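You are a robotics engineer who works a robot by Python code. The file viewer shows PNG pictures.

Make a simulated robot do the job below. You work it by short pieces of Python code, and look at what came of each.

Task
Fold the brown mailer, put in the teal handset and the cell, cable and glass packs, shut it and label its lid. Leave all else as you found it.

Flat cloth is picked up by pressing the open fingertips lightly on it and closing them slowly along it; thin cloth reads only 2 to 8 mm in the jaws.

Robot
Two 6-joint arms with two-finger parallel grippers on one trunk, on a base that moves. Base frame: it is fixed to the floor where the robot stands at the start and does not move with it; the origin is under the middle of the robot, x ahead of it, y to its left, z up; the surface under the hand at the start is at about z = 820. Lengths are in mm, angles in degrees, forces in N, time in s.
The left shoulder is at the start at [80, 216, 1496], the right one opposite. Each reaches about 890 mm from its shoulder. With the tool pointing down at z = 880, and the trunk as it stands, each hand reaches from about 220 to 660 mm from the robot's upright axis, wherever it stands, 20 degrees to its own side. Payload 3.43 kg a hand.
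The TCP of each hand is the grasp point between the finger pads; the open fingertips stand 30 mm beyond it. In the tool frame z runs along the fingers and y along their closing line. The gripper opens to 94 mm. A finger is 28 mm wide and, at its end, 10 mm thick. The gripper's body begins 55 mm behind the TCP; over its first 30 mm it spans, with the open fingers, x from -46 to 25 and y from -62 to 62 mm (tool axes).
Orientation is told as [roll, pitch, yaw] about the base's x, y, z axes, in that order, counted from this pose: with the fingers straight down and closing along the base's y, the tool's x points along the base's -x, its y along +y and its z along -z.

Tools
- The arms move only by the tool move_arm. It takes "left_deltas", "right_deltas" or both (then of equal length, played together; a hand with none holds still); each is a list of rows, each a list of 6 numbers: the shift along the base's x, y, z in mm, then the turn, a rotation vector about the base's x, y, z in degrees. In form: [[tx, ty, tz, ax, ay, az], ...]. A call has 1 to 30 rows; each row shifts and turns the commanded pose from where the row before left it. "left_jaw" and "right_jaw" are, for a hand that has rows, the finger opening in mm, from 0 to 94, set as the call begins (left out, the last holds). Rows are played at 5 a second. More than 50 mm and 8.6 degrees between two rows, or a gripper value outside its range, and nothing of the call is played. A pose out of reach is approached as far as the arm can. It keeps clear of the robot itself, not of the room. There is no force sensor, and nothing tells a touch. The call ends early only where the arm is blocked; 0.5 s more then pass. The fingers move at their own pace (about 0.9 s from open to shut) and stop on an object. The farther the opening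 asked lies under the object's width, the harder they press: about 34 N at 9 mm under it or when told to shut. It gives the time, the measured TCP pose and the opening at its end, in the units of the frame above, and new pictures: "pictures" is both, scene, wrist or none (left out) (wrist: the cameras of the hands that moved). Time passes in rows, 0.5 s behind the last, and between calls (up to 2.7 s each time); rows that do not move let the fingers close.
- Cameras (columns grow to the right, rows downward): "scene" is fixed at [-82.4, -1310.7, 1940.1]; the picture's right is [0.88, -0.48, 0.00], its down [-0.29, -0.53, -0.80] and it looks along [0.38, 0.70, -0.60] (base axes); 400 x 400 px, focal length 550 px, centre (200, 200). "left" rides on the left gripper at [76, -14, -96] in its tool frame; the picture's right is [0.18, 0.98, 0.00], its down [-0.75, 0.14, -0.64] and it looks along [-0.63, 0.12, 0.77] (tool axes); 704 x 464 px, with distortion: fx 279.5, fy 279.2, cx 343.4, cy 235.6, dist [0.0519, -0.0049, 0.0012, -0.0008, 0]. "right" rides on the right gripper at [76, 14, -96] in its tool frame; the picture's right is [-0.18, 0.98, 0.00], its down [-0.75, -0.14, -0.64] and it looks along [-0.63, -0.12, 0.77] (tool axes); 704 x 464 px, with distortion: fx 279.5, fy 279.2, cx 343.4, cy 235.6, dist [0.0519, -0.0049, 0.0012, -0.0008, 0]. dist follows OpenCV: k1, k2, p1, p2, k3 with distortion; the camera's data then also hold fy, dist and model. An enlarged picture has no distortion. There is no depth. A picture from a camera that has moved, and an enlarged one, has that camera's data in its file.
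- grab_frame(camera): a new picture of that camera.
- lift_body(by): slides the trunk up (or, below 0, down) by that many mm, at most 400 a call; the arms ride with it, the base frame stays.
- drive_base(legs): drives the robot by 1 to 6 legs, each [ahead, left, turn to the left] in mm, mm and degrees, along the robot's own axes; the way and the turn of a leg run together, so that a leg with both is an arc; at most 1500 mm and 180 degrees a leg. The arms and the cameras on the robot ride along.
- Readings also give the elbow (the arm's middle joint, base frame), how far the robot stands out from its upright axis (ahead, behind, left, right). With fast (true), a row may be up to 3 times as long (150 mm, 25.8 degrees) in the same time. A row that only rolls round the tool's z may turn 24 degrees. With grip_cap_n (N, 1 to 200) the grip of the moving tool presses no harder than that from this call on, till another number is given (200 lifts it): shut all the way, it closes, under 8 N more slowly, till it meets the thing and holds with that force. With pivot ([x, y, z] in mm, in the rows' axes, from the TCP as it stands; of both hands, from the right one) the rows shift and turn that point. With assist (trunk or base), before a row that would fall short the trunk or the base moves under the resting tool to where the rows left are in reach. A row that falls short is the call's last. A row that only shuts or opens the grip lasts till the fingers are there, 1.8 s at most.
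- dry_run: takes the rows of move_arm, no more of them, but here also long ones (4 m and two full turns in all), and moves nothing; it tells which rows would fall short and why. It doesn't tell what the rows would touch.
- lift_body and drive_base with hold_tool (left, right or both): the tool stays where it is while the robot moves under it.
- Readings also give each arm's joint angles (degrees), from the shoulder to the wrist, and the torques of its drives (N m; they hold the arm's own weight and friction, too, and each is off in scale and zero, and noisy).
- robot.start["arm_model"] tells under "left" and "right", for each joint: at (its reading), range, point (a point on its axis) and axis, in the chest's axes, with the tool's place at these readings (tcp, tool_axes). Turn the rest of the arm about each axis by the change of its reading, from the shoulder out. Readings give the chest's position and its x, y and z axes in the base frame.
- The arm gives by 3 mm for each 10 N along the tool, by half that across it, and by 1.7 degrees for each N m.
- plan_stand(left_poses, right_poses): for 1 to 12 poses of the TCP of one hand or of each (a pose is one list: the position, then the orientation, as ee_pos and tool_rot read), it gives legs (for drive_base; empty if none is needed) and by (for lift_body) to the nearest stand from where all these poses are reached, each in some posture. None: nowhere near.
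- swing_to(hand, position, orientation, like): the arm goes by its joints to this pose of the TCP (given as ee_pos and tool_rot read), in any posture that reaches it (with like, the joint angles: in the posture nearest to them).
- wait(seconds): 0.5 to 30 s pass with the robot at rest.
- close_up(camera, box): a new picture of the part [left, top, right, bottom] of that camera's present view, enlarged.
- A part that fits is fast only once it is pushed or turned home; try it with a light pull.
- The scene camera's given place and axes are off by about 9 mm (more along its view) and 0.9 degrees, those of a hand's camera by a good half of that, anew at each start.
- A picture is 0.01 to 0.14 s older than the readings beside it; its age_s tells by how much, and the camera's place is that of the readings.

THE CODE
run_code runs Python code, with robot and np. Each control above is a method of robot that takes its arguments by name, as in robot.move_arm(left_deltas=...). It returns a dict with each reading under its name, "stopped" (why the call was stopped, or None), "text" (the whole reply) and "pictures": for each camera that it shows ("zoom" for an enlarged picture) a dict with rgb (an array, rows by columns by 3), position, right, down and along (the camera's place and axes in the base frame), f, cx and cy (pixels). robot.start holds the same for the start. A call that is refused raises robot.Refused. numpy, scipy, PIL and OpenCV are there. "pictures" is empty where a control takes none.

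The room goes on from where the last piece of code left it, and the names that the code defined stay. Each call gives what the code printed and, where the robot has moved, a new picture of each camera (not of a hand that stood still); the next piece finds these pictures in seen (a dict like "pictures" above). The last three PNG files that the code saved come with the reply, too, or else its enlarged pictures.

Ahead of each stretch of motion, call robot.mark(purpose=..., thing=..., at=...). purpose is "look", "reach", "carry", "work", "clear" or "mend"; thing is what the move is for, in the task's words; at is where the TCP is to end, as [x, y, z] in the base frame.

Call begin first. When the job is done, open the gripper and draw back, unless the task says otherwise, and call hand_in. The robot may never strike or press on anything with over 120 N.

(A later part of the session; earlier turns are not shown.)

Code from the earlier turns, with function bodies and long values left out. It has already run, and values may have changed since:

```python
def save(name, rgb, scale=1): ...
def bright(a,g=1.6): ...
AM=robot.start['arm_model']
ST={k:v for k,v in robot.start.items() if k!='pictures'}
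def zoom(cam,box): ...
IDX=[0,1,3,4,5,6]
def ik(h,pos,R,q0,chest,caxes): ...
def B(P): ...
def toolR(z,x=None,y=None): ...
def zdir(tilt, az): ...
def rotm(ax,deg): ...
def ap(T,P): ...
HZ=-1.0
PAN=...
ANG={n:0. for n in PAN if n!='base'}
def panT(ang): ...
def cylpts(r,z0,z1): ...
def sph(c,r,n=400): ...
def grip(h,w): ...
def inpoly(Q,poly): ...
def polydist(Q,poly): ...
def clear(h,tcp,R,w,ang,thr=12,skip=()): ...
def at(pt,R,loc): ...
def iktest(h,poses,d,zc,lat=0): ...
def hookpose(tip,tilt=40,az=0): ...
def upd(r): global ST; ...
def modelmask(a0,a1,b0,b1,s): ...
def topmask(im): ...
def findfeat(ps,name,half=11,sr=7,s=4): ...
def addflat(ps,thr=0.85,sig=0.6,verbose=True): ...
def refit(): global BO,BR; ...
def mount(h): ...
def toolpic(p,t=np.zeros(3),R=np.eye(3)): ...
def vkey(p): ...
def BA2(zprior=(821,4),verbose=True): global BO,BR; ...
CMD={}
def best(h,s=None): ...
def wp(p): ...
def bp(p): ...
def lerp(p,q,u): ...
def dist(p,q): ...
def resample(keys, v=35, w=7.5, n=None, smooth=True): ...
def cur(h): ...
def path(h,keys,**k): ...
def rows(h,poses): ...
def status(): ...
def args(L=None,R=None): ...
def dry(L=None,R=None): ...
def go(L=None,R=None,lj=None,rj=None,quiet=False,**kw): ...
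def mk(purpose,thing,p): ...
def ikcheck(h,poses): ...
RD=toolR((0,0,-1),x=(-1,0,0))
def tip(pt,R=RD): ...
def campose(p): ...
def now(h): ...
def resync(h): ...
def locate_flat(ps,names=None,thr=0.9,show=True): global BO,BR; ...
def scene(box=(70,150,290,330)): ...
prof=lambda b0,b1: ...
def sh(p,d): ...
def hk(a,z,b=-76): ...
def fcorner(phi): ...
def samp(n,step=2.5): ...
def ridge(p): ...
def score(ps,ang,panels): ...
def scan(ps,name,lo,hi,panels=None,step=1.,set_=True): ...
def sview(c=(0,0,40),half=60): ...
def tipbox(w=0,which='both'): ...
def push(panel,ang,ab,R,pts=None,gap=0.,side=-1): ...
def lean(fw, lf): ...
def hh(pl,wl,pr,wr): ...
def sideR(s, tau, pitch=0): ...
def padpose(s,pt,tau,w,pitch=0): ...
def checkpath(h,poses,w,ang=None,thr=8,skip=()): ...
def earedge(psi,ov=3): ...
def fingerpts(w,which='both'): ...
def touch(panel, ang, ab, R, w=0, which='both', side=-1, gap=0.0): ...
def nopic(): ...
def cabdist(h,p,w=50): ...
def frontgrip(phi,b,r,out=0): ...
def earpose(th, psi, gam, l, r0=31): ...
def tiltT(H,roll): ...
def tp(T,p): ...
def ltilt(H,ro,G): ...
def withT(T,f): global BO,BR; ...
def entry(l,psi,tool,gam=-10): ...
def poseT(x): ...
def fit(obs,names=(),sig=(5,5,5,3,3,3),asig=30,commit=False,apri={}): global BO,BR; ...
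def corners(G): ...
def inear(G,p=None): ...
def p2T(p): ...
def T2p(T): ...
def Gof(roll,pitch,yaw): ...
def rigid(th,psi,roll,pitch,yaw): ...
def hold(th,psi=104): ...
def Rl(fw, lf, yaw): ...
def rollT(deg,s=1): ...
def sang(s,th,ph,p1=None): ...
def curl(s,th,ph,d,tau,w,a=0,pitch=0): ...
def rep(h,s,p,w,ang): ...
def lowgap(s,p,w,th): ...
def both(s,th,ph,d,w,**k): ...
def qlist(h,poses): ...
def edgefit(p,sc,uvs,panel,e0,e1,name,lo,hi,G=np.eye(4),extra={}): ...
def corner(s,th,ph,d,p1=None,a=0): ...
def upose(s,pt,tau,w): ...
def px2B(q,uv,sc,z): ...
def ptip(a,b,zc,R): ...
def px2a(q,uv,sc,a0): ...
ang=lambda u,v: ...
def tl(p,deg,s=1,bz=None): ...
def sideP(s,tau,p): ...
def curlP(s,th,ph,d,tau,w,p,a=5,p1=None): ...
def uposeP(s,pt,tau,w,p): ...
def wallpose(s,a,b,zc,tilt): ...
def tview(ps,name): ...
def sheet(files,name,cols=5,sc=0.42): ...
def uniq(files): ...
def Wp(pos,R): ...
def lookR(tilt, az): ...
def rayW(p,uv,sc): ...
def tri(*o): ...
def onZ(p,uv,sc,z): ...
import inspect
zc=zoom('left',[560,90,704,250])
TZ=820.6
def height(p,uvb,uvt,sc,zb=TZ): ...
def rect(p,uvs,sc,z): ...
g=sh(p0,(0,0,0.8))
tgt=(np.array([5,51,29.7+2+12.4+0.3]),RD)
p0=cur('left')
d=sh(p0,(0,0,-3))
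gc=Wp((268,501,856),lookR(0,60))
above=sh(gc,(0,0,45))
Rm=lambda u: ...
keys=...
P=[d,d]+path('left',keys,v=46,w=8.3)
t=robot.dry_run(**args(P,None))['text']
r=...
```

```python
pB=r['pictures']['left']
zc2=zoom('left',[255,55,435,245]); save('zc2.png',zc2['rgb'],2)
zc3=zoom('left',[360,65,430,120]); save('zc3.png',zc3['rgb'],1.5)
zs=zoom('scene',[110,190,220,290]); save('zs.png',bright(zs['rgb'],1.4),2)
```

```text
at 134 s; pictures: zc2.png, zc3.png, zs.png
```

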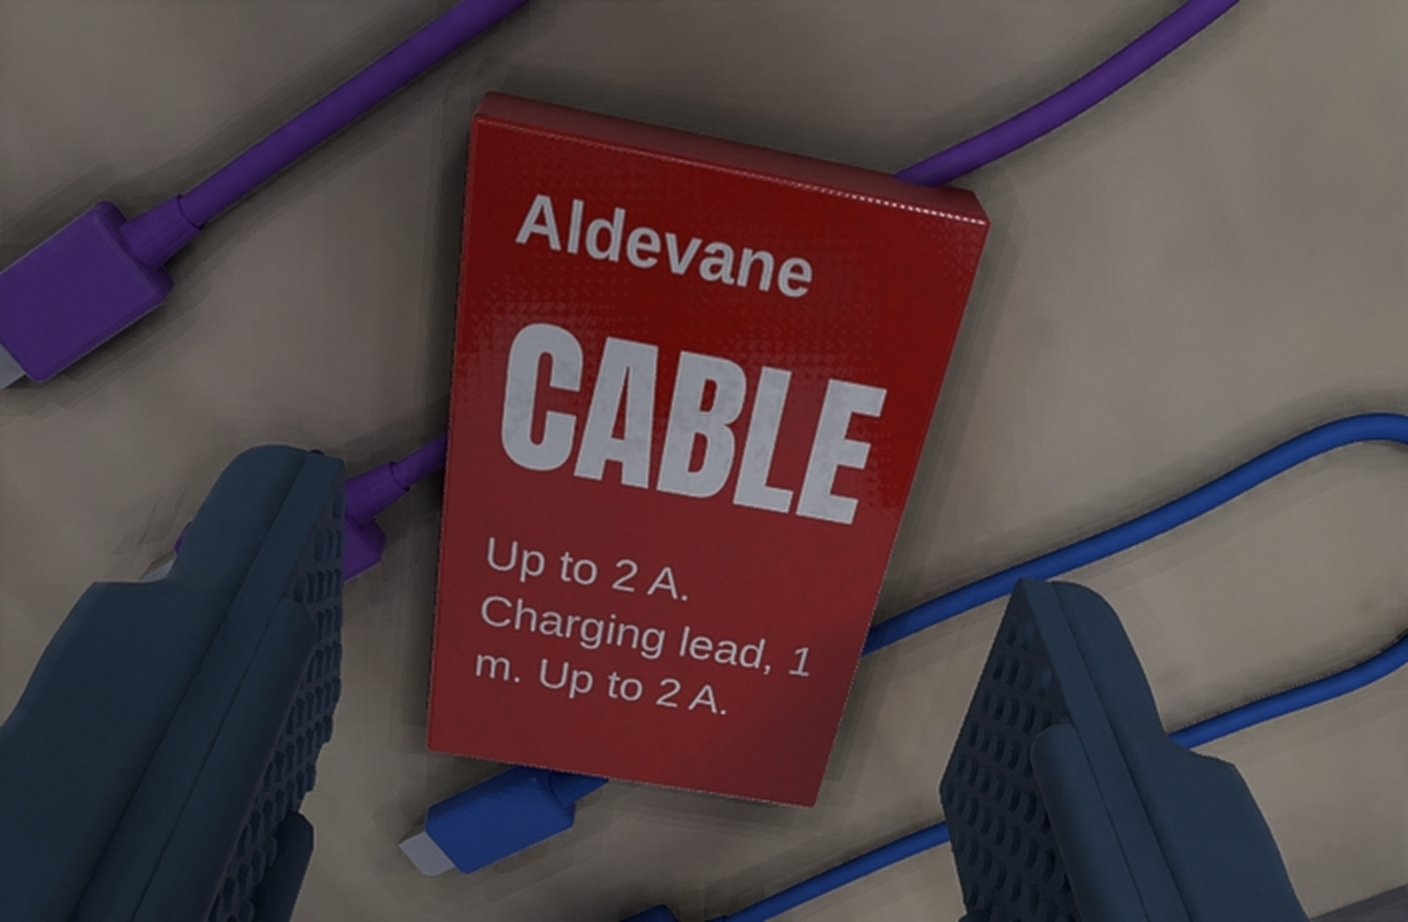

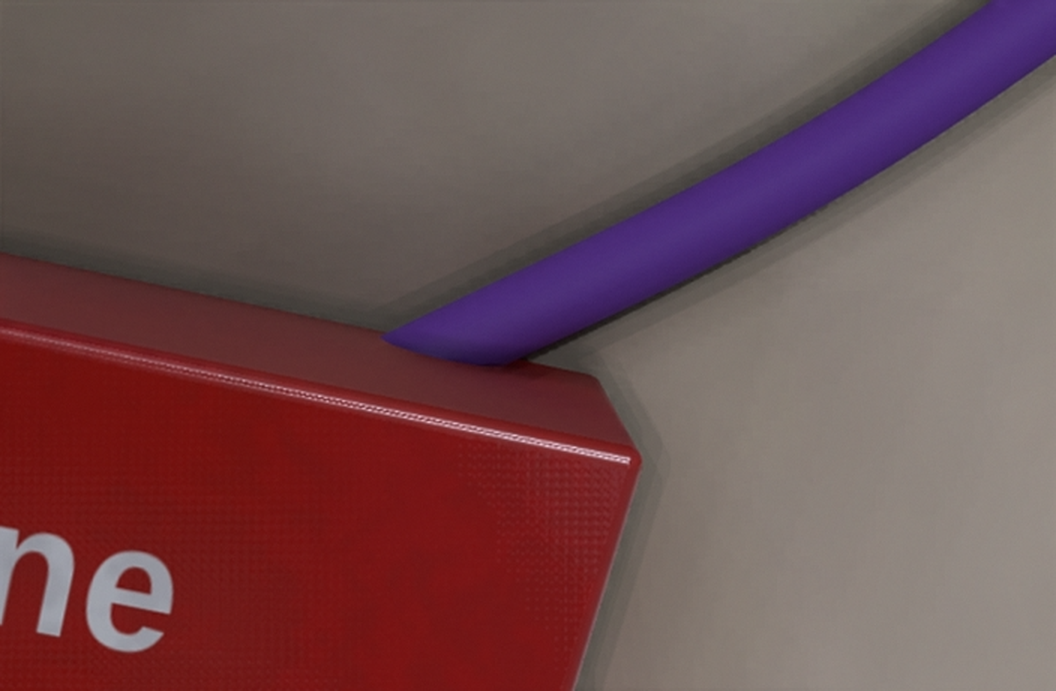

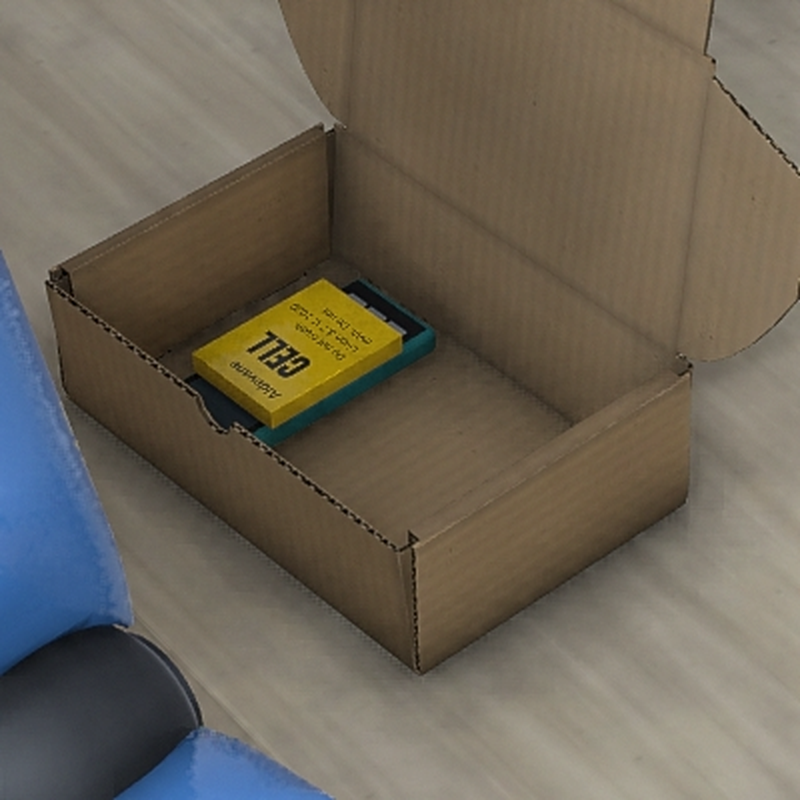

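```python
u1=[(864,446),(1288,250),(1237,567),(884,709)]; u2=[(473,116),(990,222),(815,806),(427,749)]
for a_,b_ in zip(u1,u2):
    X,e=tri((zc,a_,2),(zc2,b_,2)); print(X.round(1),round(e,1))
print(height(zc2,(488,92),(473,116),2),height(zc2,(973,190),(990,222),2))
Pcab=rect(zc2,u2,2,TZ+12)
print([onZ(zc2,u,2,TZ+3)[:2].round().tolist() for u in [(445,452),(400,477),(365,500),(865,640),(1020,585)]])
```

```text
[273.9 453.8 830.7] 1.4
[223.7 483.1 830. ] 1.0
[265.4 555.9 830.2] 0.9
[314.8 525.9 831.5] 1.7
(array([274.7, 453.6, 820.6]), np.float64(12.5), np.float64(0.1)) (array([225. , 481.7, 820.6]), np.float64(13.2), np.float64(0.1))
[[274.9 453.6 832.6]
 [225.  482.1 832.6]
 [266.  554.1 832.6]
 [316.2 525.9 832.6]] len [57.4, 82.8, 57.6, 83.3] dir [150.2, 60.3, -29.4, -119.8] c [270.5 503.9 832.6]
[[297.0, 489.0], [304.0, 490.0], [310.0, 492.0], [252.0, 534.0], [230.0, 533.0]]
at 134 s; pictures: none, as the robot has not moved
```

```python
u=np.array([np.cos(np.radians(60.2)),np.sin(np.radians(60.2)),0])
g=Wp(np.array([270.5,503.9,853.2])-18*u,lookR(0,60.2)); g=sh(g,(0.3,1.0,0))
p0=cur('left')
P=[ (g[0]+(p0[0]-g[0])*np.array([.3,.3,.6]),g[1]), sh(g,(0,0,9)), g]
mk('reach','cable pack',g)
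r=go(L=P,lj=72,pictures='wrist'); t_,R_=now('left')
```

```text
left cmd [ 42.3 657.   30.6] err [-0.2 -0.9 -2.5] fk err [ 0.3 -1.1 -2.1] rot [-0.1 -0.1 -0.2] jaw 72.0 q [ 58.  28.  54.   0. -82.  -4.] tq [-0.22 19.4   5.8   0.07  0.15 -0.06]
right cmd [-497.4 -582.2  247.4] err [ 2.7 -0.  -0.7] fk err [ 2.5  0.3 -0.7] rot [ 0.2 -0.1 -0. ] jaw 34.1 q [  77.   15.   99.  -56. -108.   73.] tq [-0.2  12.84  6.32 -0.93  0.29 -0.07]
t 135.5 chest [-14.6, -193.6, 1440.7] stopped None
left now [ 41.6 656.1  27.4] err [-0.7 -0.9 -3.2] rot [-0.25 -0.26 -0.26]
at 135 s; pictures: scene, left
```

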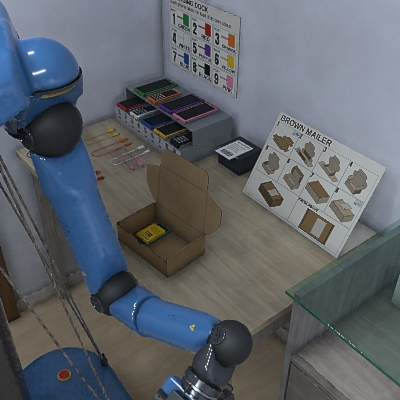

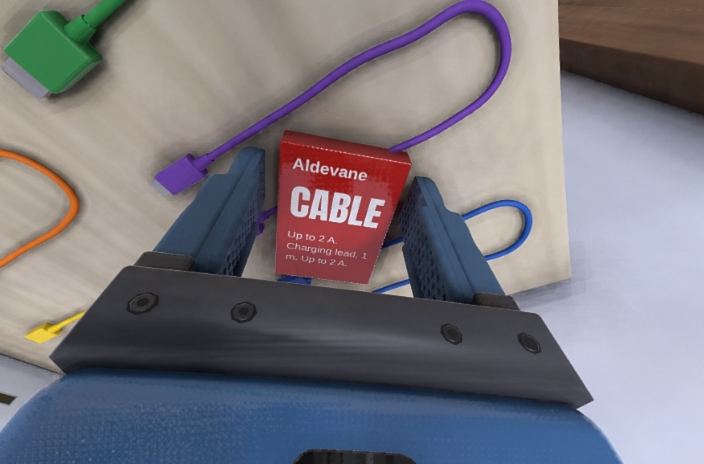

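```python
p0=cur('left'); g=sh(p0,(0,0,1.5))
r=go(L=[g],lj=51,quiet=True); print('jaw',ST['left_gripper_width']); t_,R_=now('left'); zg=B(t_)[2]
tgt=(np.array([-13,-42,zg+2]),RD)
mk('carry','cable pack',tgt)
r=go(L=[sh(g,(0,0,8)),sh(g,(0,-3,26)),sh(g,(0,-14,50))],pictures='wrist')
```

```text
jaw 56.3
left now [ 40.8 656.2  30.1] err [-1.4 -0.8 -2. ] rot [-0.18 -0.19 -0.17]
left cmd [ 42.3 643.   82.1] err [-0.9  0.1 -1. ] fk err [-0.6 -0.8 -1.7] rot [-0.1 -0.2 -0.1] jaw 56.3 q [ 57.  24.  70.   0. -94.  -3.] tq [-0.48 17.83  6.58  0.    0.16 -0.05]
right cmd [-497.4 -582.2  247.4] err [ 2.8 -0.1 -0.7] fk err [ 1.9 -0.4 -1.6] rot [ 0.2 -0.1 -0. ] jaw 34.1 q [  77.   15.   99.  -56. -108.   73.] tq [ 0.11 13.12  5.81 -0.88  0.21 -0.08]
t 137.5 chest [-14.9, -194.4, 1439.8] stopped None
at 137 s; pictures: scene, left
```

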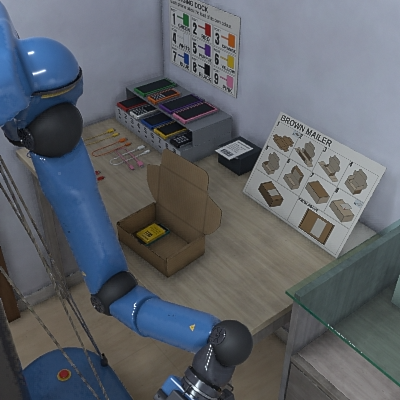

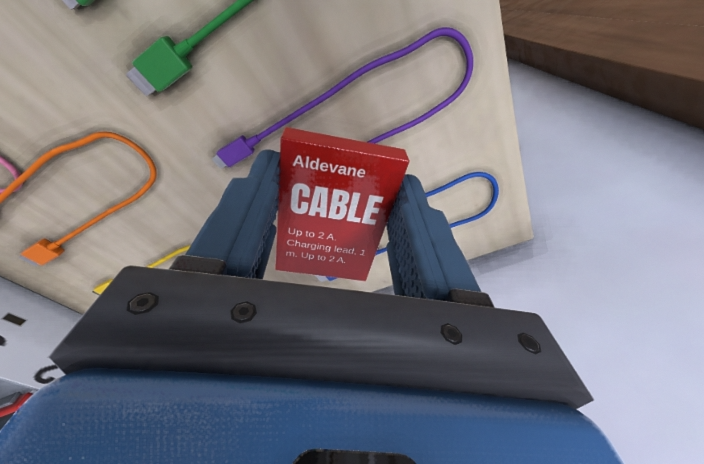

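```python
p0=cur('left'); tgt=(np.array([-12,-41,32.0]),RD)
Rm=lambda u: lerp(p0,tgt,u)[1]
keys=[(np.array([25,480,110.]),Rm(.3)),(np.array([0,220,116.]),Rm(.9)),(np.array([-2,120,116.]),RD),(np.array([-6,-10,112.]),RD),(np.array([-11,-38,85.]),RD),sh(tgt,(0,0,14))]
P=path('left',keys,v=44,w=8.3)+[sh(tgt,(0,0,4)),tgt]
ikcheck('left',P); checkpath('left',P,56,thr=12); t=robot.dry_run(**args(P,None))['text']; print(t)
if 'fall short' not in t:
    r=go(L=P,pictures='wrist'); now('left')
```

```text
left 19 rows; least margin (np.float64(6.1), 10, array([ -10.,   -6.,  115.,   -0., -109.,   22.])) max joint step 10.2 end [-39.  11.  80.  -0. -91.  48.]
left near: {'f-/table': (4.0, 18), 'f+/table': (4.0, 18), 'f-/base': (2.0, 18), 'f+/base': (2.0, 18)}
every row is in reach
left cmd [-12. -41.  32.] err [-0.9 -1.8  2. ] fk err [-0.9 -1.9  2.8] rot [-0.2 -0.   0.1] jaw 56.3 q [-39.  12.  79.   0. -91.  48.] tq [ 0.16 12.05  4.53  0.12  0.39 -0.15]
right cmd [-497.4 -582.2  247.4] err [ 1.   1.1 -0.5] fk err [1.5 0.8 0.6] rot [ 0.2 -0.2 -0. ] jaw 34.1 q [  77.   15.   99.  -56. -108.   73.] tq [ 0.01 12.77  6.04 -0.88  0.3  -0.08]
t 141.6 chest [-16.1, -193.4, 1441.5] stopped None
left now [-14.2 -42.2  33.3] err [-2.2 -1.2  1.3] rot [-0.17 -0.    0.04]
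at 142 s; pictures: scene, left
```

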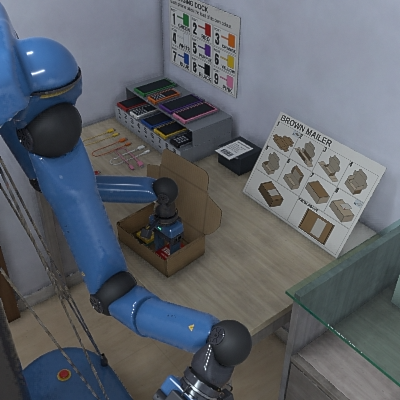

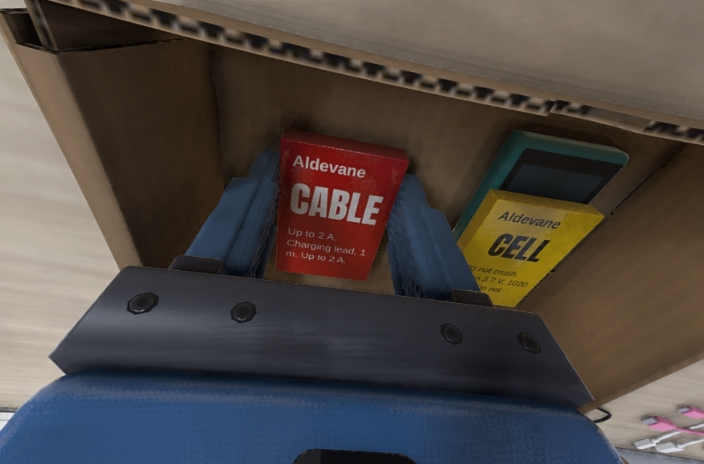

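```python
for n in ('lid','tuck','fL','fR','K','F'): print(n,PAN[n][:3],np.round(PAN[n][3],1).tolist())
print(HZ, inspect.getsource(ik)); print(robot.start['arm_model']['left'] if False else [j['range'] for j in robot.start['arm_model']['left']['joints']] if 'joints' in robot.start['arm_model']['left'] else robot.start['arm_model']['left'].keys())
def iktest(h,pose,dz=0,q0=None,dxy=(0,0)):
    t,R=wp(pose); q=ST[h+'_joint angles'] if q0 is None else q0
    q,e,m=ik(h,t,R,q,np.array(ST['chest position'])+(dxy[0],dxy[1],dz),ST['chest axes']); return q[IDX].round(),round(e,1),round(m,1)
for tilt in (0,8,15):
    for dz in (0,-50,-100,-150):
        print(tilt,dz,iktest('left',Wp((628,114,852),lookR(tilt,25)),dz))
```

```text
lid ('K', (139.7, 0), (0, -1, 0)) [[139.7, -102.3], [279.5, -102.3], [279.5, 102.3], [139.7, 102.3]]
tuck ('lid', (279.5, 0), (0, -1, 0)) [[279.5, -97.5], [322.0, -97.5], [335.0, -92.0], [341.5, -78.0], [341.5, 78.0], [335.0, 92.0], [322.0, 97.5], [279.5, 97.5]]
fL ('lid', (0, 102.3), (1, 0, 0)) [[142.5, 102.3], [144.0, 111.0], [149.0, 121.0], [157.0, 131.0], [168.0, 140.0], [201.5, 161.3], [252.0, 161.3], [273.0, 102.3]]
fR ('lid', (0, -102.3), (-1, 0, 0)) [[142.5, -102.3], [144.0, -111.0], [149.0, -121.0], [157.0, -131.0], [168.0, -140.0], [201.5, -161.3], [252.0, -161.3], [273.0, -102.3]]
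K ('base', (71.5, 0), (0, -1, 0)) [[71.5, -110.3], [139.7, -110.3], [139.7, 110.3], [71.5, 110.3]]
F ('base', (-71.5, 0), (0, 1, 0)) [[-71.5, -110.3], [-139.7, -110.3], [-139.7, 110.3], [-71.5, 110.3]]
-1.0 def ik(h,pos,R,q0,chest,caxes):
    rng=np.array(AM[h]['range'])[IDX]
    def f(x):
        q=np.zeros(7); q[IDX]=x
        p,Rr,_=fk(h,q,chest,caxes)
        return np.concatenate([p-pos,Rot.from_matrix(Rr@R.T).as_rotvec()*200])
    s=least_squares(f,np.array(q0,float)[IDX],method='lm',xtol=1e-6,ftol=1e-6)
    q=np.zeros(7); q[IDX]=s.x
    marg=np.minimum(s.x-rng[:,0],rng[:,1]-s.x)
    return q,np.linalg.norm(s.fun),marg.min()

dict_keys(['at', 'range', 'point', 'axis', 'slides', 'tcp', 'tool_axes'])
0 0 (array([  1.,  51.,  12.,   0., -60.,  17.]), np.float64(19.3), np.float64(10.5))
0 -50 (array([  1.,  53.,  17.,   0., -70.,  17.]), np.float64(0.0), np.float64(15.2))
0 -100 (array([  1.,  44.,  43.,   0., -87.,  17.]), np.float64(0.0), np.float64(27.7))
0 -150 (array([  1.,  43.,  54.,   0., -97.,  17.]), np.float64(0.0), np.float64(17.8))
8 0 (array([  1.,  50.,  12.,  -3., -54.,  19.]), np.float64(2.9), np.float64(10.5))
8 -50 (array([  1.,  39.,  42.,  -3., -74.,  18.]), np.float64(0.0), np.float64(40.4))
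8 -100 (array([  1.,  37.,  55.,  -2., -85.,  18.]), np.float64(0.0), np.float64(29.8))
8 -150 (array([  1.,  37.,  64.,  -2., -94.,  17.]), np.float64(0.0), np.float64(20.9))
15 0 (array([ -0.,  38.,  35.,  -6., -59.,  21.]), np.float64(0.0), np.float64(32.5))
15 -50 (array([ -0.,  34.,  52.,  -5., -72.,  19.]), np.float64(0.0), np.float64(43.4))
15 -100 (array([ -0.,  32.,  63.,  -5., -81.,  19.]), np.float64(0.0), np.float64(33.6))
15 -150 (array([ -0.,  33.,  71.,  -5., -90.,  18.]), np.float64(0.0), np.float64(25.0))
at 142 s; pictures: none, as the robot has not moved
```

```python
def flapgrip(side,ang,beta=45,sd=(112,44),back=0.):
    # side +1 left, -1 right; fingertip centre at (s from hinge, depth from crease)
    n='fL' if side>0 else 'fR'; T=panT({**ANG,**ang})[n]
    s_=T[:3,0]; out=side*T[:3,1]
    b=np.radians(beta); z=-(np.cos(b)*s_+np.sin(b)*out); x=-np.sin(b)*s_+np.cos(b)*out
    R=toolR(z,x=x); P=ap(T,(139.7+sd[0],side*(102.3+sd[1]),HZ))
    return at(P,R,(0,0,30+back)),R
def tuckgrip(ang,r=42,depth=20,lean=0,camup=True,back=0.):
    T=panT({**ANG,**ang})['tuck']; s_=T[:3,0]; l=np.radians(lean)
    z=-(np.cos(l)*T[:3,1]+np.sin(l)*s_); R=toolR(z,x=s_ if camup else -s_)
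    return at(ap(T,(279.5+r,97.5-depth,HZ)),R,(0,0,30+back)),R
print(np.array(AM['left']['range'])[IDX]); print(np.array(AM['right']['range'])[IDX])
for dz in (0,-70):
    print('dz',dz)
    q0=np.zeros(7); q0[IDX]=[0,10,90,0,-90,0]
    for s,h in((-1,'right'),(1,'left')):
        for ang in ({},{'fL':50,'fR':50},{'fL':100,'fR':100},{'fL':100,'fR':100,'lid':25},{'fL':97,'fR':97,'lid':45}):
            p=flapgrip(s,ang,sd=(98,40)); print(h,ang,p[0].round(),iktest(h,p,dz,q0))
    for cu in (True,False):
        q=q0.copy(); q[IDX]=[20,10,90,80 ,-90,0]
        for t in (0,40,80,120):
            p=tuckgrip({'tuck':t},camup=cu,lean=15); res=iktest('left',p,dz,q); q[IDX]=res[0]; print('tuck',cu,t,p[0].round(),res)
```

```text
[[-107.  107.]
 [ -66.  124.]
 [   2.  147.]
 [-164.  164.]
 [-115.  115.]
 [-172.  172.]]
[[-107.  107.]
 [ -66.  124.]
 [   2.  147.]
 [-164.  164.]
 [-115.  115.]
 [-172.  172.]]
dz 0
right {} [  92. -164.  185.] (array([   9.,   24.,   77.,   46., -115.,  -91.]), np.float64(0.0), np.float64(-0.5))
right {'fL': 50, 'fR': 50} [  46. -142.  190.] (array([  6.,  -2., 115.,  34., -90., -46.]), np.float64(0.0), np.float64(24.9))
right {'fL': 100, 'fR': 100} [ 32. -92. 192.] (array([-26.,  -9., 123., -18., -80.,  24.]), np.float64(0.0), np.float64(23.9))
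right {'fL': 100, 'fR': 100, 'lid': 25} [-16. -92. 160.] (array([-36., -27., 119., -47., -44.,  58.]), np.float64(0.0), np.float64(28.4))
right {'fL': 97, 'fR': 97, 'lid': 45} [-43. -95. 122.] (array([-40., -30., 100.,  75.,  37., -62.]), np.float64(0.0), np.float64(36.4))
left {} [ 92. 164. 185.] (array([  14.,    9.,   99.,   48., -110.,  -75.]), np.float64(0.0), np.float64(4.9))
left {'fL': 50, 'fR': 50} [ 46. 142. 190.] (array([ -0., -15., 127.,  22., -79., -27.]), np.float64(0.0), np.float64(19.9))
left {'fL': 100, 'fR': 100} [ 32.  92. 192.] (array([-37.,  -8., 122., -32., -91.,  48.]), np.float64(0.0), np.float64(24.3))
left {'fL': 100, 'fR': 100, 'lid': 25} [-16.  92. 160.] (array([-55., -20., 114., -61., -76.,  82.]), np.float64(0.0), np.float64(33.1))
left {'fL': 97, 'fR': 97, 'lid': 45} [-43.  95. 122.] (array([-66., -20.,  95., -86., -79., 109.]), np.float64(0.0), np.float64(35.9))
tuck True 0 [100. 106. 255.] (array([ 13.,   8.,  96.,  77., -99., 109.]), np.float64(0.0), np.float64(15.9))
tuck True 40 [ 67. 106. 247.] (array([ 14.,  -3., 106.,  77., -89.,  69.]), np.float64(0.0), np.float64(25.6))
tuck True 80 [ 47. 106. 220.] (array([ 15., -10., 102.,  85., -81.,  19.]), np.float64(0.0), np.float64(33.6))
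tuck True 120 [ 49. 106. 186.] (array([ 15.,  -7.,  87.,  97., -83., -34.]), np.float64(0.0), np.float64(32.1))
tuck False 0 [100. 106. 255.] (array([ 13.,   8.,  96.,  77., -99., -71.]), np.float64(0.0), np.float64(15.9))
tuck False 40 [ 67. 106. 247.] (array([  14.,   -3.,  106.,   77.,  -89., -111.]), np.float64(0.0), np.float64(25.6))
tuck False 80 [ 47. 106. 220.] (array([  15.,  -10.,  102.,   85.,  -81., -161.]), np.float64(0.0), np.float64(11.5))
tuck False 120 [ 49. 106. 186.] (array([  15.,   -7.,   87.,   97.,  -83., -214.]), np.float64(0.0), np.float64(-41.5))
dz -70
right {} [  92. -164.  185.] (array([   9.,   26.,   86.,   50., -123.,  -81.]), np.float64(0.0), np.float64(-8.2))
right {'fL': 50, 'fR': 50} [  46. -142.  190.] (array([   6.,    2.,  124.,   35., -101.,  -39.]), np.float64(0.0), np.float64(14.0))
right {'fL': 100, 'fR': 100} [ 32. -92. 192.] (array([-26.,  -4., 132., -17., -93.,  20.]), np.float64(0.0), np.float64(15.1))
right {'fL': 100, 'fR': 100, 'lid': 25} [-16. -92. 160.] (array([-36., -27., 131., -39., -53.,  47.]), np.float64(0.0), np.float64(16.0))
right {'fL': 97, 'fR': 97, 'lid': 45} [-43. -95. 122.] (array([-40., -33., 115.,  90.,  36., -81.]), np.float64(0.0), np.float64(31.7))
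left {} [ 92. 164. 185.] (array([  14.,   12.,  107.,   52., -118.,  -65.]), np.float64(0.0), np.float64(-2.9))
left {'fL': 50, 'fR': 50} [ 46. 142. 190.] (array([ -0., -10., 136.,  22., -92., -21.]), np.float64(0.0), np.float64(10.6))
left {'fL': 100, 'fR': 100} [ 32.  92. 192.] (array([ -37.,   -3.,  131.,  -32., -102.,   41.]), np.float64(0.0), np.float64(12.7))
left {'fL': 100, 'fR': 100, 'lid': 25} [-16.  92. 160.] (array([-55., -19., 126., -59., -83.,  70.]), np.float64(0.0), np.float64(21.0))
left {'fL': 97, 'fR': 97, 'lid': 45} [-43.  95. 122.] (array([-66., -23., 110., -84., -80.,  97.]), np.float64(0.0), np.float64(34.9))
tuck True 0 [100. 106. 255.] (array([  13.,   11.,  106.,   79., -102.,  121.]), np.float64(0.0), np.float64(13.4))
tuck True 40 [ 67. 106. 247.] (array([ 14.,  -0., 116.,  77., -92.,  81.]), np.float64(0.0), np.float64(22.7))
tuck True 80 [ 47. 106. 220.] (array([ 15.,  -9., 115.,  84., -83.,  32.]), np.float64(0.0), np.float64(32.4))
tuck True 120 [ 49. 106. 186.] (array([ 15.,  -9., 102.,  96., -81., -21.]), np.float64(0.0), np.float64(33.6))
tuck False 0 [100. 106. 255.] (array([  13.,   11.,  106.,   79., -102.,  -59.]), np.float64(0.0), np.float64(13.4))
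tuck False 40 [ 67. 106. 247.] (array([ 14.,  -0., 116.,  77., -92., -99.]), np.float64(0.0), np.float64(22.7))
tuck False 80 [ 47. 106. 220.] (array([  15.,   -9.,  115.,   84.,  -83., -148.]), np.float64(0.0), np.float64(24.2))
tuck False 120 [ 49. 106. 186.] (array([  15.,   -9.,  102.,   96.,  -81., -201.]), np.float64(0.0), np.float64(-28.8))
at 142 s; pictures: none, as the robot has not moved
```

```python
p0=cur('left'); d=sh(p0,(0,0,-1.5))
gg=Wp((634,118,852+70+45),lookR(5,25)); print(gg[0])
Rm=lambda u: lerp(d,gg,u)[1]
keys=[sh(d,(0,1,40)),(np.array([-6,-12,117.]),Rm(.1)),(np.array([0,130,120.]),Rm(.4)),(np.array([25,245,124.]),Rm(.7)),(np.array([150,258,132.]),Rm(1)),gg]
PL=[d,d,d]+path('left',keys,v=42,w=8.3)
rp=flapgrip(-1,{},beta=40,sd=(98,40),back=60)
mid=(np.array([-10,-340,290.]),toolR(zdir(25,60),x=(-.5,-1,0)))
PR=path('right',[Wp((300,-800,1100),lookR(38,-100)),mid],n=len(PL))
print(len(PL),max(dist(a_,b_)[1] for a_,b_ in zip(PR[:-1],PR[1:])))
ikcheck('left',PL); checkpath('left',PL,70,thr=15); ikcheck('right',PR); print(min(cabdist('right',p) for p in PR)); qlist('right',PR[::3])
print(iktest('right',rp,50))
dry(PL,PR)
```

```text
[299.42306591 198.25996075 144.35677544]
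19 12.91563363041375
left 19 rows; least margin (np.float64(7.3), 7, array([ -23.,   -1.,  110.,   -1., -108.,   35.])) max joint step 14.4 end [  1.  41.  52.  -1. -88.  17.]
left near: {'f-/table': (2.5, 0), 'f-/base': (0.5, 0), 'f-/sR': (14.9, 0), 'f-/iR': (14.9, 0), 'f+/table': (2.5, 0), 'f+/base': (0.5, 0)}
right 19 rows; least margin (np.float64(-17.0), 18, array([  31.,   19.,  114.,   34., -132.,  -81.])) max joint step 10.1 end [  31.   19.  114.   34. -132.  -81.]
110.9
[-453. -584.  253.] [  72.   12.  105.  -52. -106.   66.] 8.6 0.0
[-322. -591.  271.] [  59.    8.  118.  -37. -102.   45.] 12.8 0.0
[-237. -560.  279.] [ 54.   3. 128. -19. -97.  19.] 17.5 0.0
[-180. -505.  282.] [ 53.  -2. 135.   0. -98. -11.] 11.6 0.0
[-123. -450.  285.] [  51.    1.  135.   18. -108.  -38.] 7.2 0.0
[ -67. -395.  287.] [  43.    9.  127.   29. -121.  -60.] -5.6 0.0
[ -10. -340.  290.] [  31.   19.  114.   34. -132.  -81.] -17.0 0.0
(array([  12.,   27.,   75., -140., -243.,   85.]), np.float64(0.0), np.float64(-128.2))
right hand would fall short: row 15, 16, 17, 18, 19 (row 15: joint 5 at its end (1 is at the shoulder); short by 5.0 mm and 3.0 degrees; no clear posture reaches the last pose from here; it does with the base -141.0 mm ahead and 141.0 to the left; it does with the tool turned by [-5.0, -27.0, -13.0] degrees about the base axes; with assist the robot looks for a place from which the rows are in reach)
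at 142 s; pictures: scene
```

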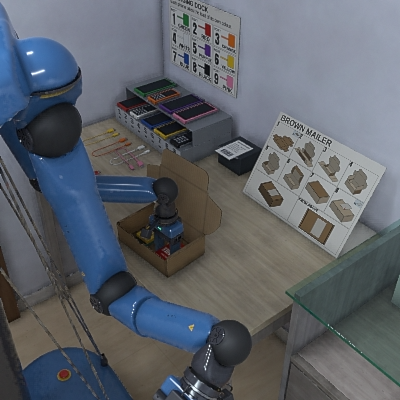

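```python
mid=(np.array([-70,-345,230.]),toolR(zdir(26,5),x=(-1,-.25,0)))
PR=path('right',[Wp((290,-790,1090),lookR(38,-95)),mid],n=len(PL))
mx=max(dist(a_,b_)[1] for a_,b_ in zip(PR[:-1],PR[1:])); print(mx)
ikcheck('right',PR); print(min(cabdist('right',p) for p in PR))
if mx>8.5:
    n=int(np.ceil(len(PL)*mx/8.4)); PR=path('right',[Wp((290,-790,1090),lookR(38,-95)),mid],n=n); PL=[d,d,d]+path('left',keys,v=42,w=8.3,n=n-3); print(n)
t=robot.dry_run(**args(PL,PR))['text']; print(t)
if 'fall short' not in t:
    go(L=[d],quiet=True)
    PL=PL[1:]+[PL[-1]]
    mk('reach','glass pack',sh(gg,(0,0,-70)))
    r=go(L=PL,R=PR,lj=70,rj=30,pictures='both'); pG1=r['pictures']['left']
```

```text
10.314568797415657
right 19 rows; least margin (np.float64(7.2), 18, array([  35.,   -4.,  130.,   20., -108.,  -50.])) max joint step 7.6 end [  35.   -4.  130.   20. -108.  -50.]
100.4
24
every row is in reach
left cmd [299.4 198.3 144.4] err [-1.3 -2.7 -3.3] fk err [-2.6 -1.7 -1.9] rot [ 0.1 -0.1 -0.4] jaw 70.4 q [  1.  40.  52.  -2. -88.  17.] tq [ 0.16 21.99  6.44  0.12  0.21 -0.13]
right cmd [ -70. -345.  230.] err [ 2.   1.1 -0.8] fk err [1.2 1.2 0.4] rot [0.2 0.2 0.2] jaw 30.4 q [  35.   -4.  130.   20. -108.  -50.] tq [ 0.06  6.79  5.71  0.24  0.3  -0.05]
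t 147.3 chest [-16.3, -193.9, 1440.8] stopped None
at 147 s; pictures: scene, right, left
```

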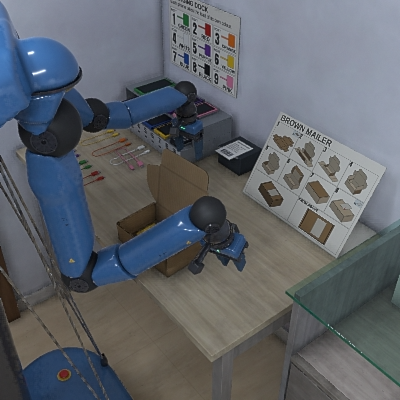

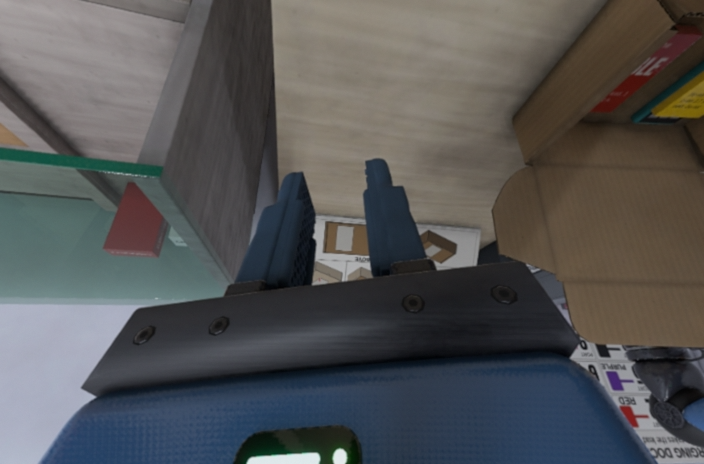

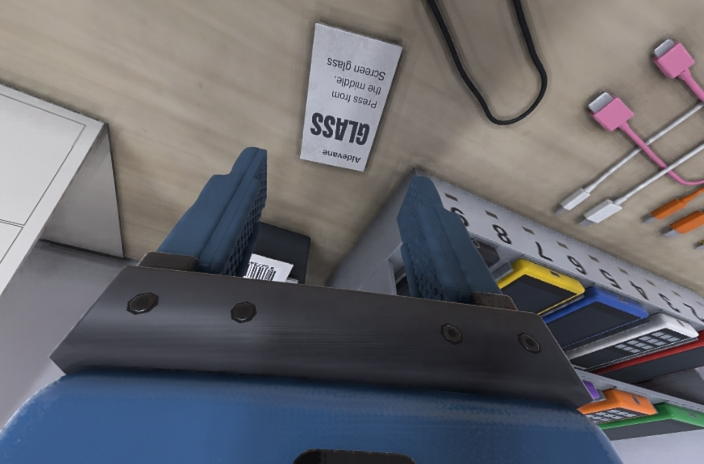

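```python
zg1=zoom('left',[270,10,440,185]); save('zg.png',zg1['rgb'],2)
zlab1=zoom('left',[225,205,345,295]); save('zlab.png',zlab1['rgb'],2)
zlabS=zoom('scene',[205,125,275,185]); save('zlabS.png',bright(zlabS['rgb'],1.3),2)
prC=r['pictures']['right']
```

```text
at 147 s; pictures: zg.png, zlab.png, zlabS.png
```

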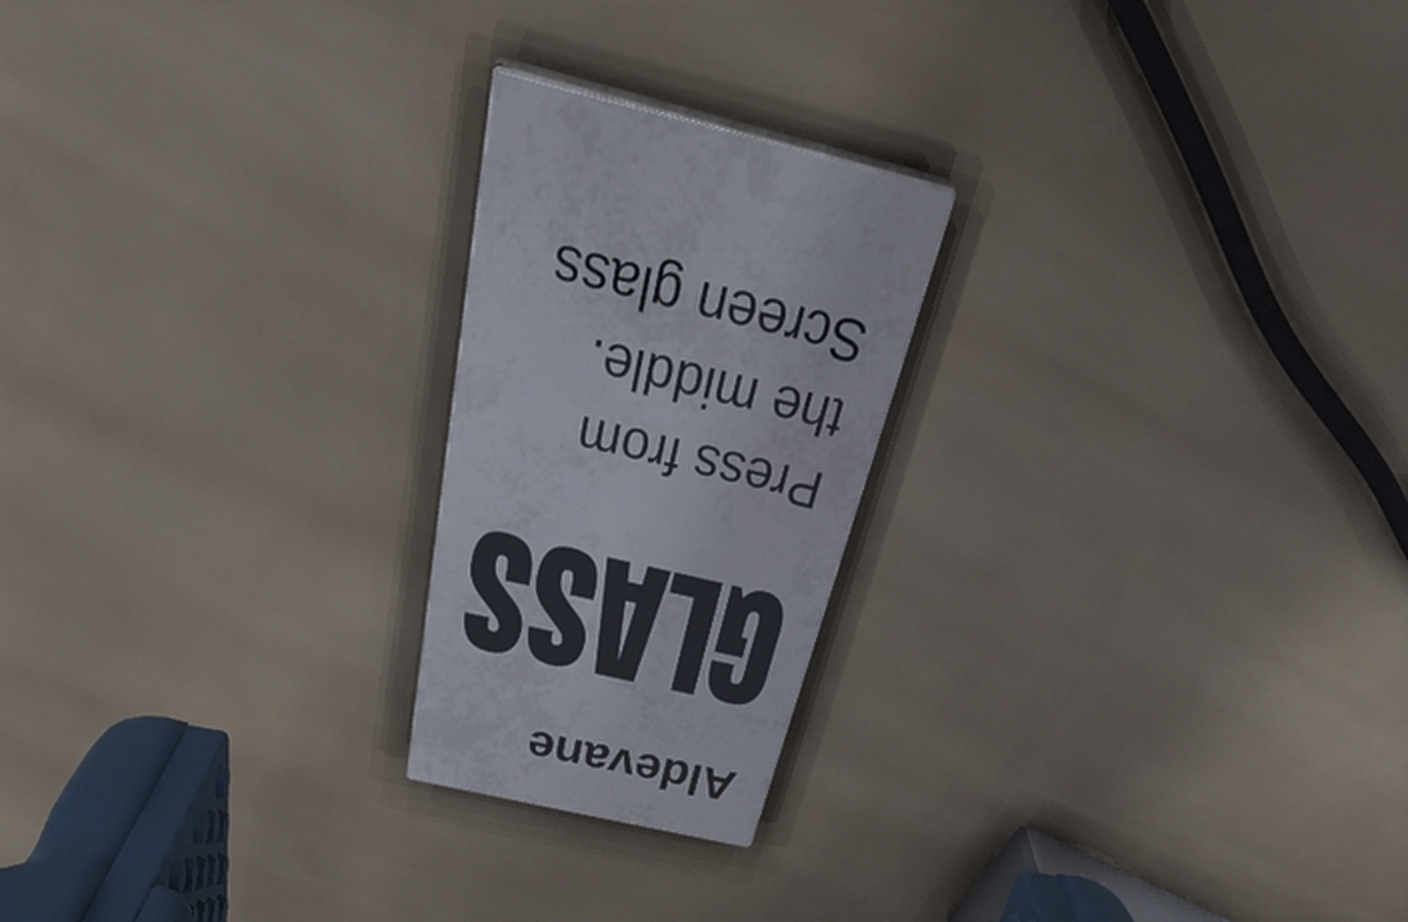

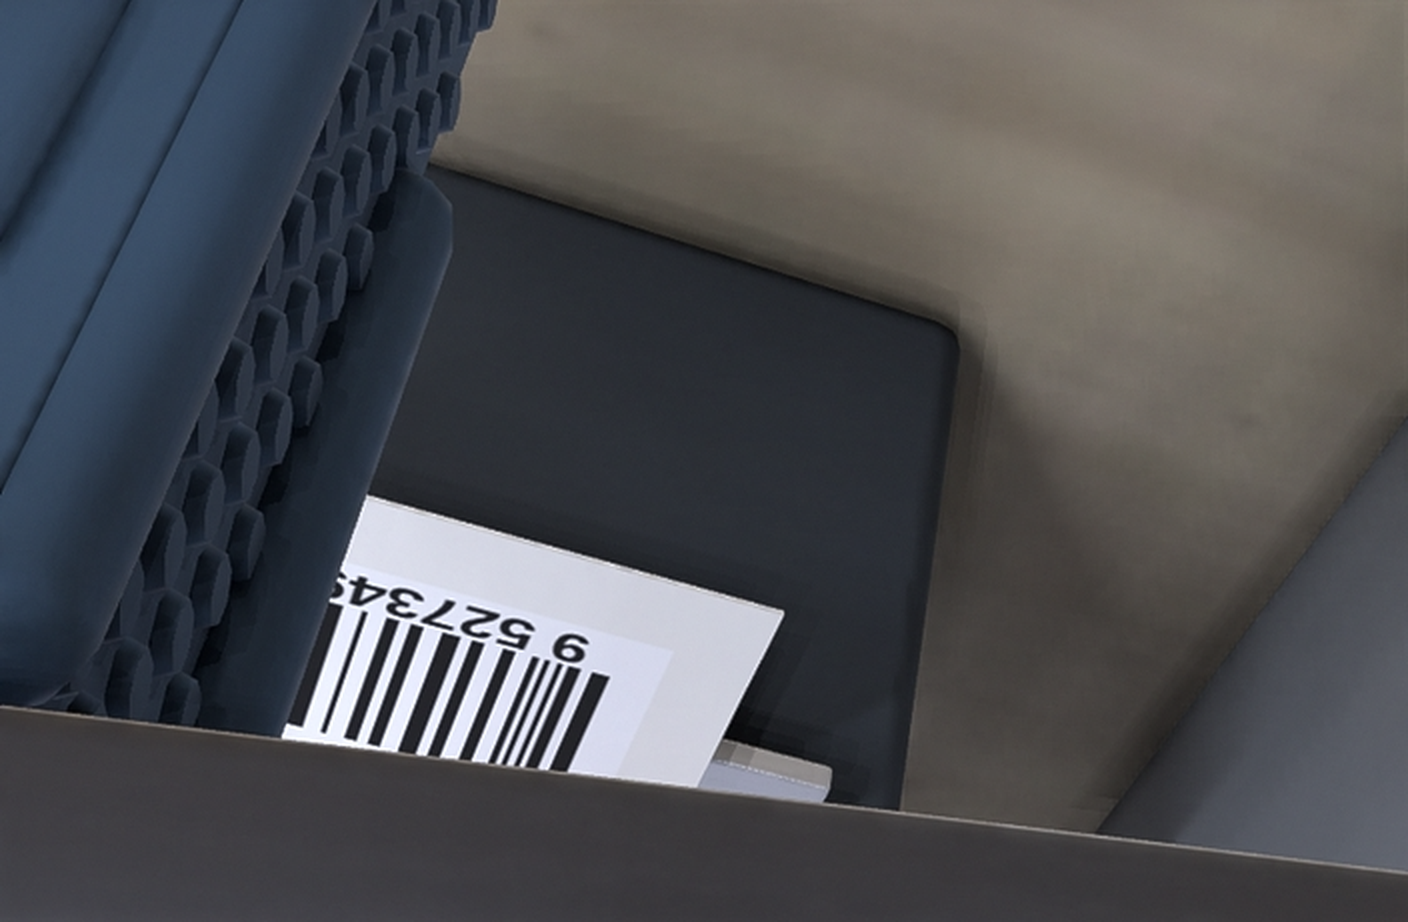

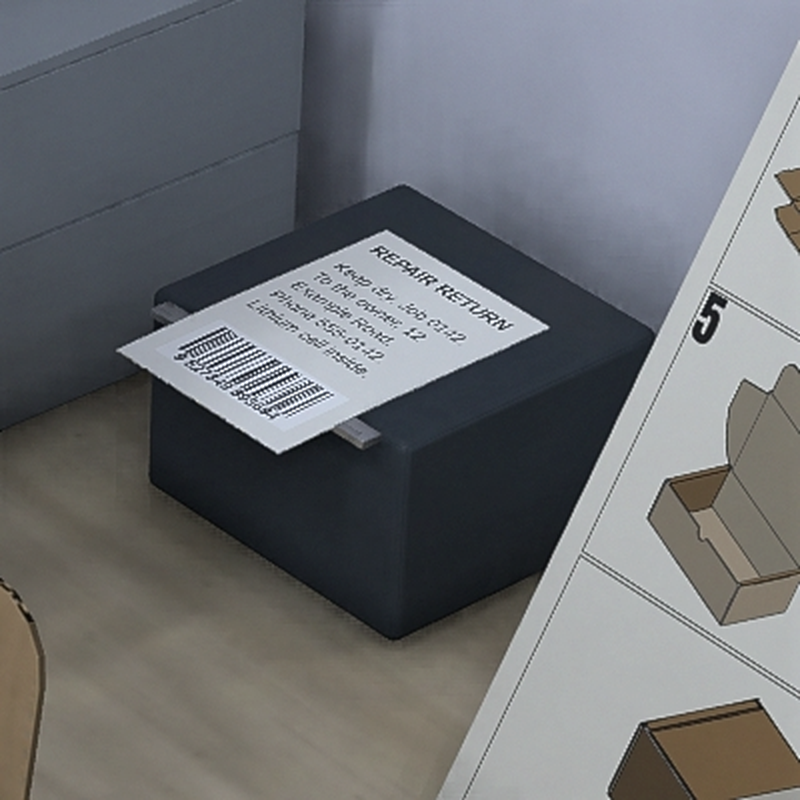

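```python
ug=[(493,66),(956,190),(752,847),(406,778)]
print(height(zg1,(499,58),(493,66),2),height(zg1,(952,181),(956,190),2))
Pg=rect(zg1,ug,2,TZ+8)
print('dock corner',onZ(zg1,(1025,825),2,TZ).round())
X,e=tri((zlab1,(784,611),2),(zlabS,(117,350),2)); print('label FL',X.round(1),e)
print('disp FL bottom',onZ(zlab1,(958,325),2,TZ).round(1),onZ(zlabS,(149,482),2,TZ).round(1),onZ(zlab1,(430,160),2,TZ).round(1),onZ(zlabS,(396,640),2,TZ).round(1))
print(height(zlabS,(396,640),(408,448),2))
Plab=rect(zlabS,[(117,350),(278,454),(550,326),(387,229)],2,X[2])
zb=zoom('scene',[293,195,345,250]); save('zb.png',zb['rgb'],2)
```

```text
(array([604.4,  73.4, 820.6]), np.float64(6.3), np.float64(0.2)) (array([581.1, 128.2, 820.6]), np.float64(4.6), np.float64(0.1))
[[604.1  73.2 828.6]
 [580.9 127.4 828.6]
 [670.8 165.8 828.6]
 [694.2 111.5 828.6]] len [58.9, 97.8, 59.2, 97.9] dir [113.2, 23.2, -66.7, -157.0] c [637.5 119.5 828.6]
dock corner [643. 205. 821.]
label FL [753.1 147.1 895. ] 0.01982762032842818
disp FL bottom [782.4 173.5 820.6] [782.7 175.5 820.6] [794.8 113.1 820.6] [806.7  60.9 820.6]
(array([806.7,  60.9, 820.6]), np.float64(71.3), np.float64(0.2))
[[753.1 147.1 895. ]
 [767.4  72.2 895. ]
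 [880.8  96.4 895. ]
 [866.1 170.9 895. ]] len [76.2, 115.9, 75.9, 115.4] dir [-79.2, 12.1, 101.2, -168.1] c [816.8 121.7 895. ]
at 147 s; pictures: zb.png
```

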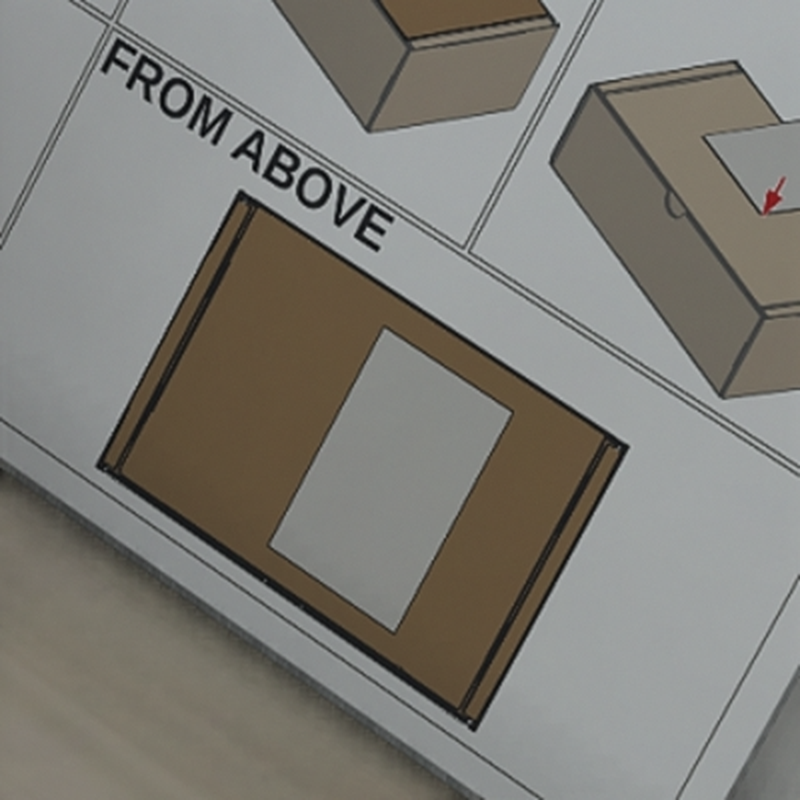

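```python
mk('reach','glass pack',Wp((635,119,852),lookR(4,23)))
c0=np.array(ST['chest position']); r=upd(robot.lift_body(by=-70)); print(r['stopped'],np.array(ST['chest position'])-c0)
for h in('left','right'): CMD[h]=(CMD[h][0]+np.array([0,0,-70.]),CMD[h][1])
status(); now('left'); now('right')
zg2=zoom('left',[255,40,440,250]); save('zg.png',zg2['rgb'],2)
```

```text
None [  2.   -0.7 -69.8]
left cmd [299.4 198.3  74.4] err [-1.  -1.5 -3. ] fk err [-1.  -2.9 -1.9] rot [ 0.1 -0.1  0.1] jaw 70.4 q [  1.  40.  52.  -2. -88.  17.] tq [-0.16 23.08  6.04  0.04  0.26 -0.07]
right cmd [ -70. -345.  160.] err [ 2.5 -0.4  0.4] fk err [ 2.6 -0.2  1.1] rot [ 0.   0.2 -0. ] jaw 30.4 q [  35.   -4.  130.   20. -108.  -50.] tq [-0.17  6.26  5.86  0.12  0.49 -0.11]
t 148.7 chest [-14.3, -194.6, 1371.0] stopped None
left now [297.1 197.4  72. ] err [-2.3 -0.8 -2.4] rot [-0.15 -0.21 -0.  ]
right now [ -67.7 -344.   161.9] err [2.3 1.  1.9] rot [0.04 0.11 0.07]
at 149 s; pictures: scene, right, left, zg.png
```

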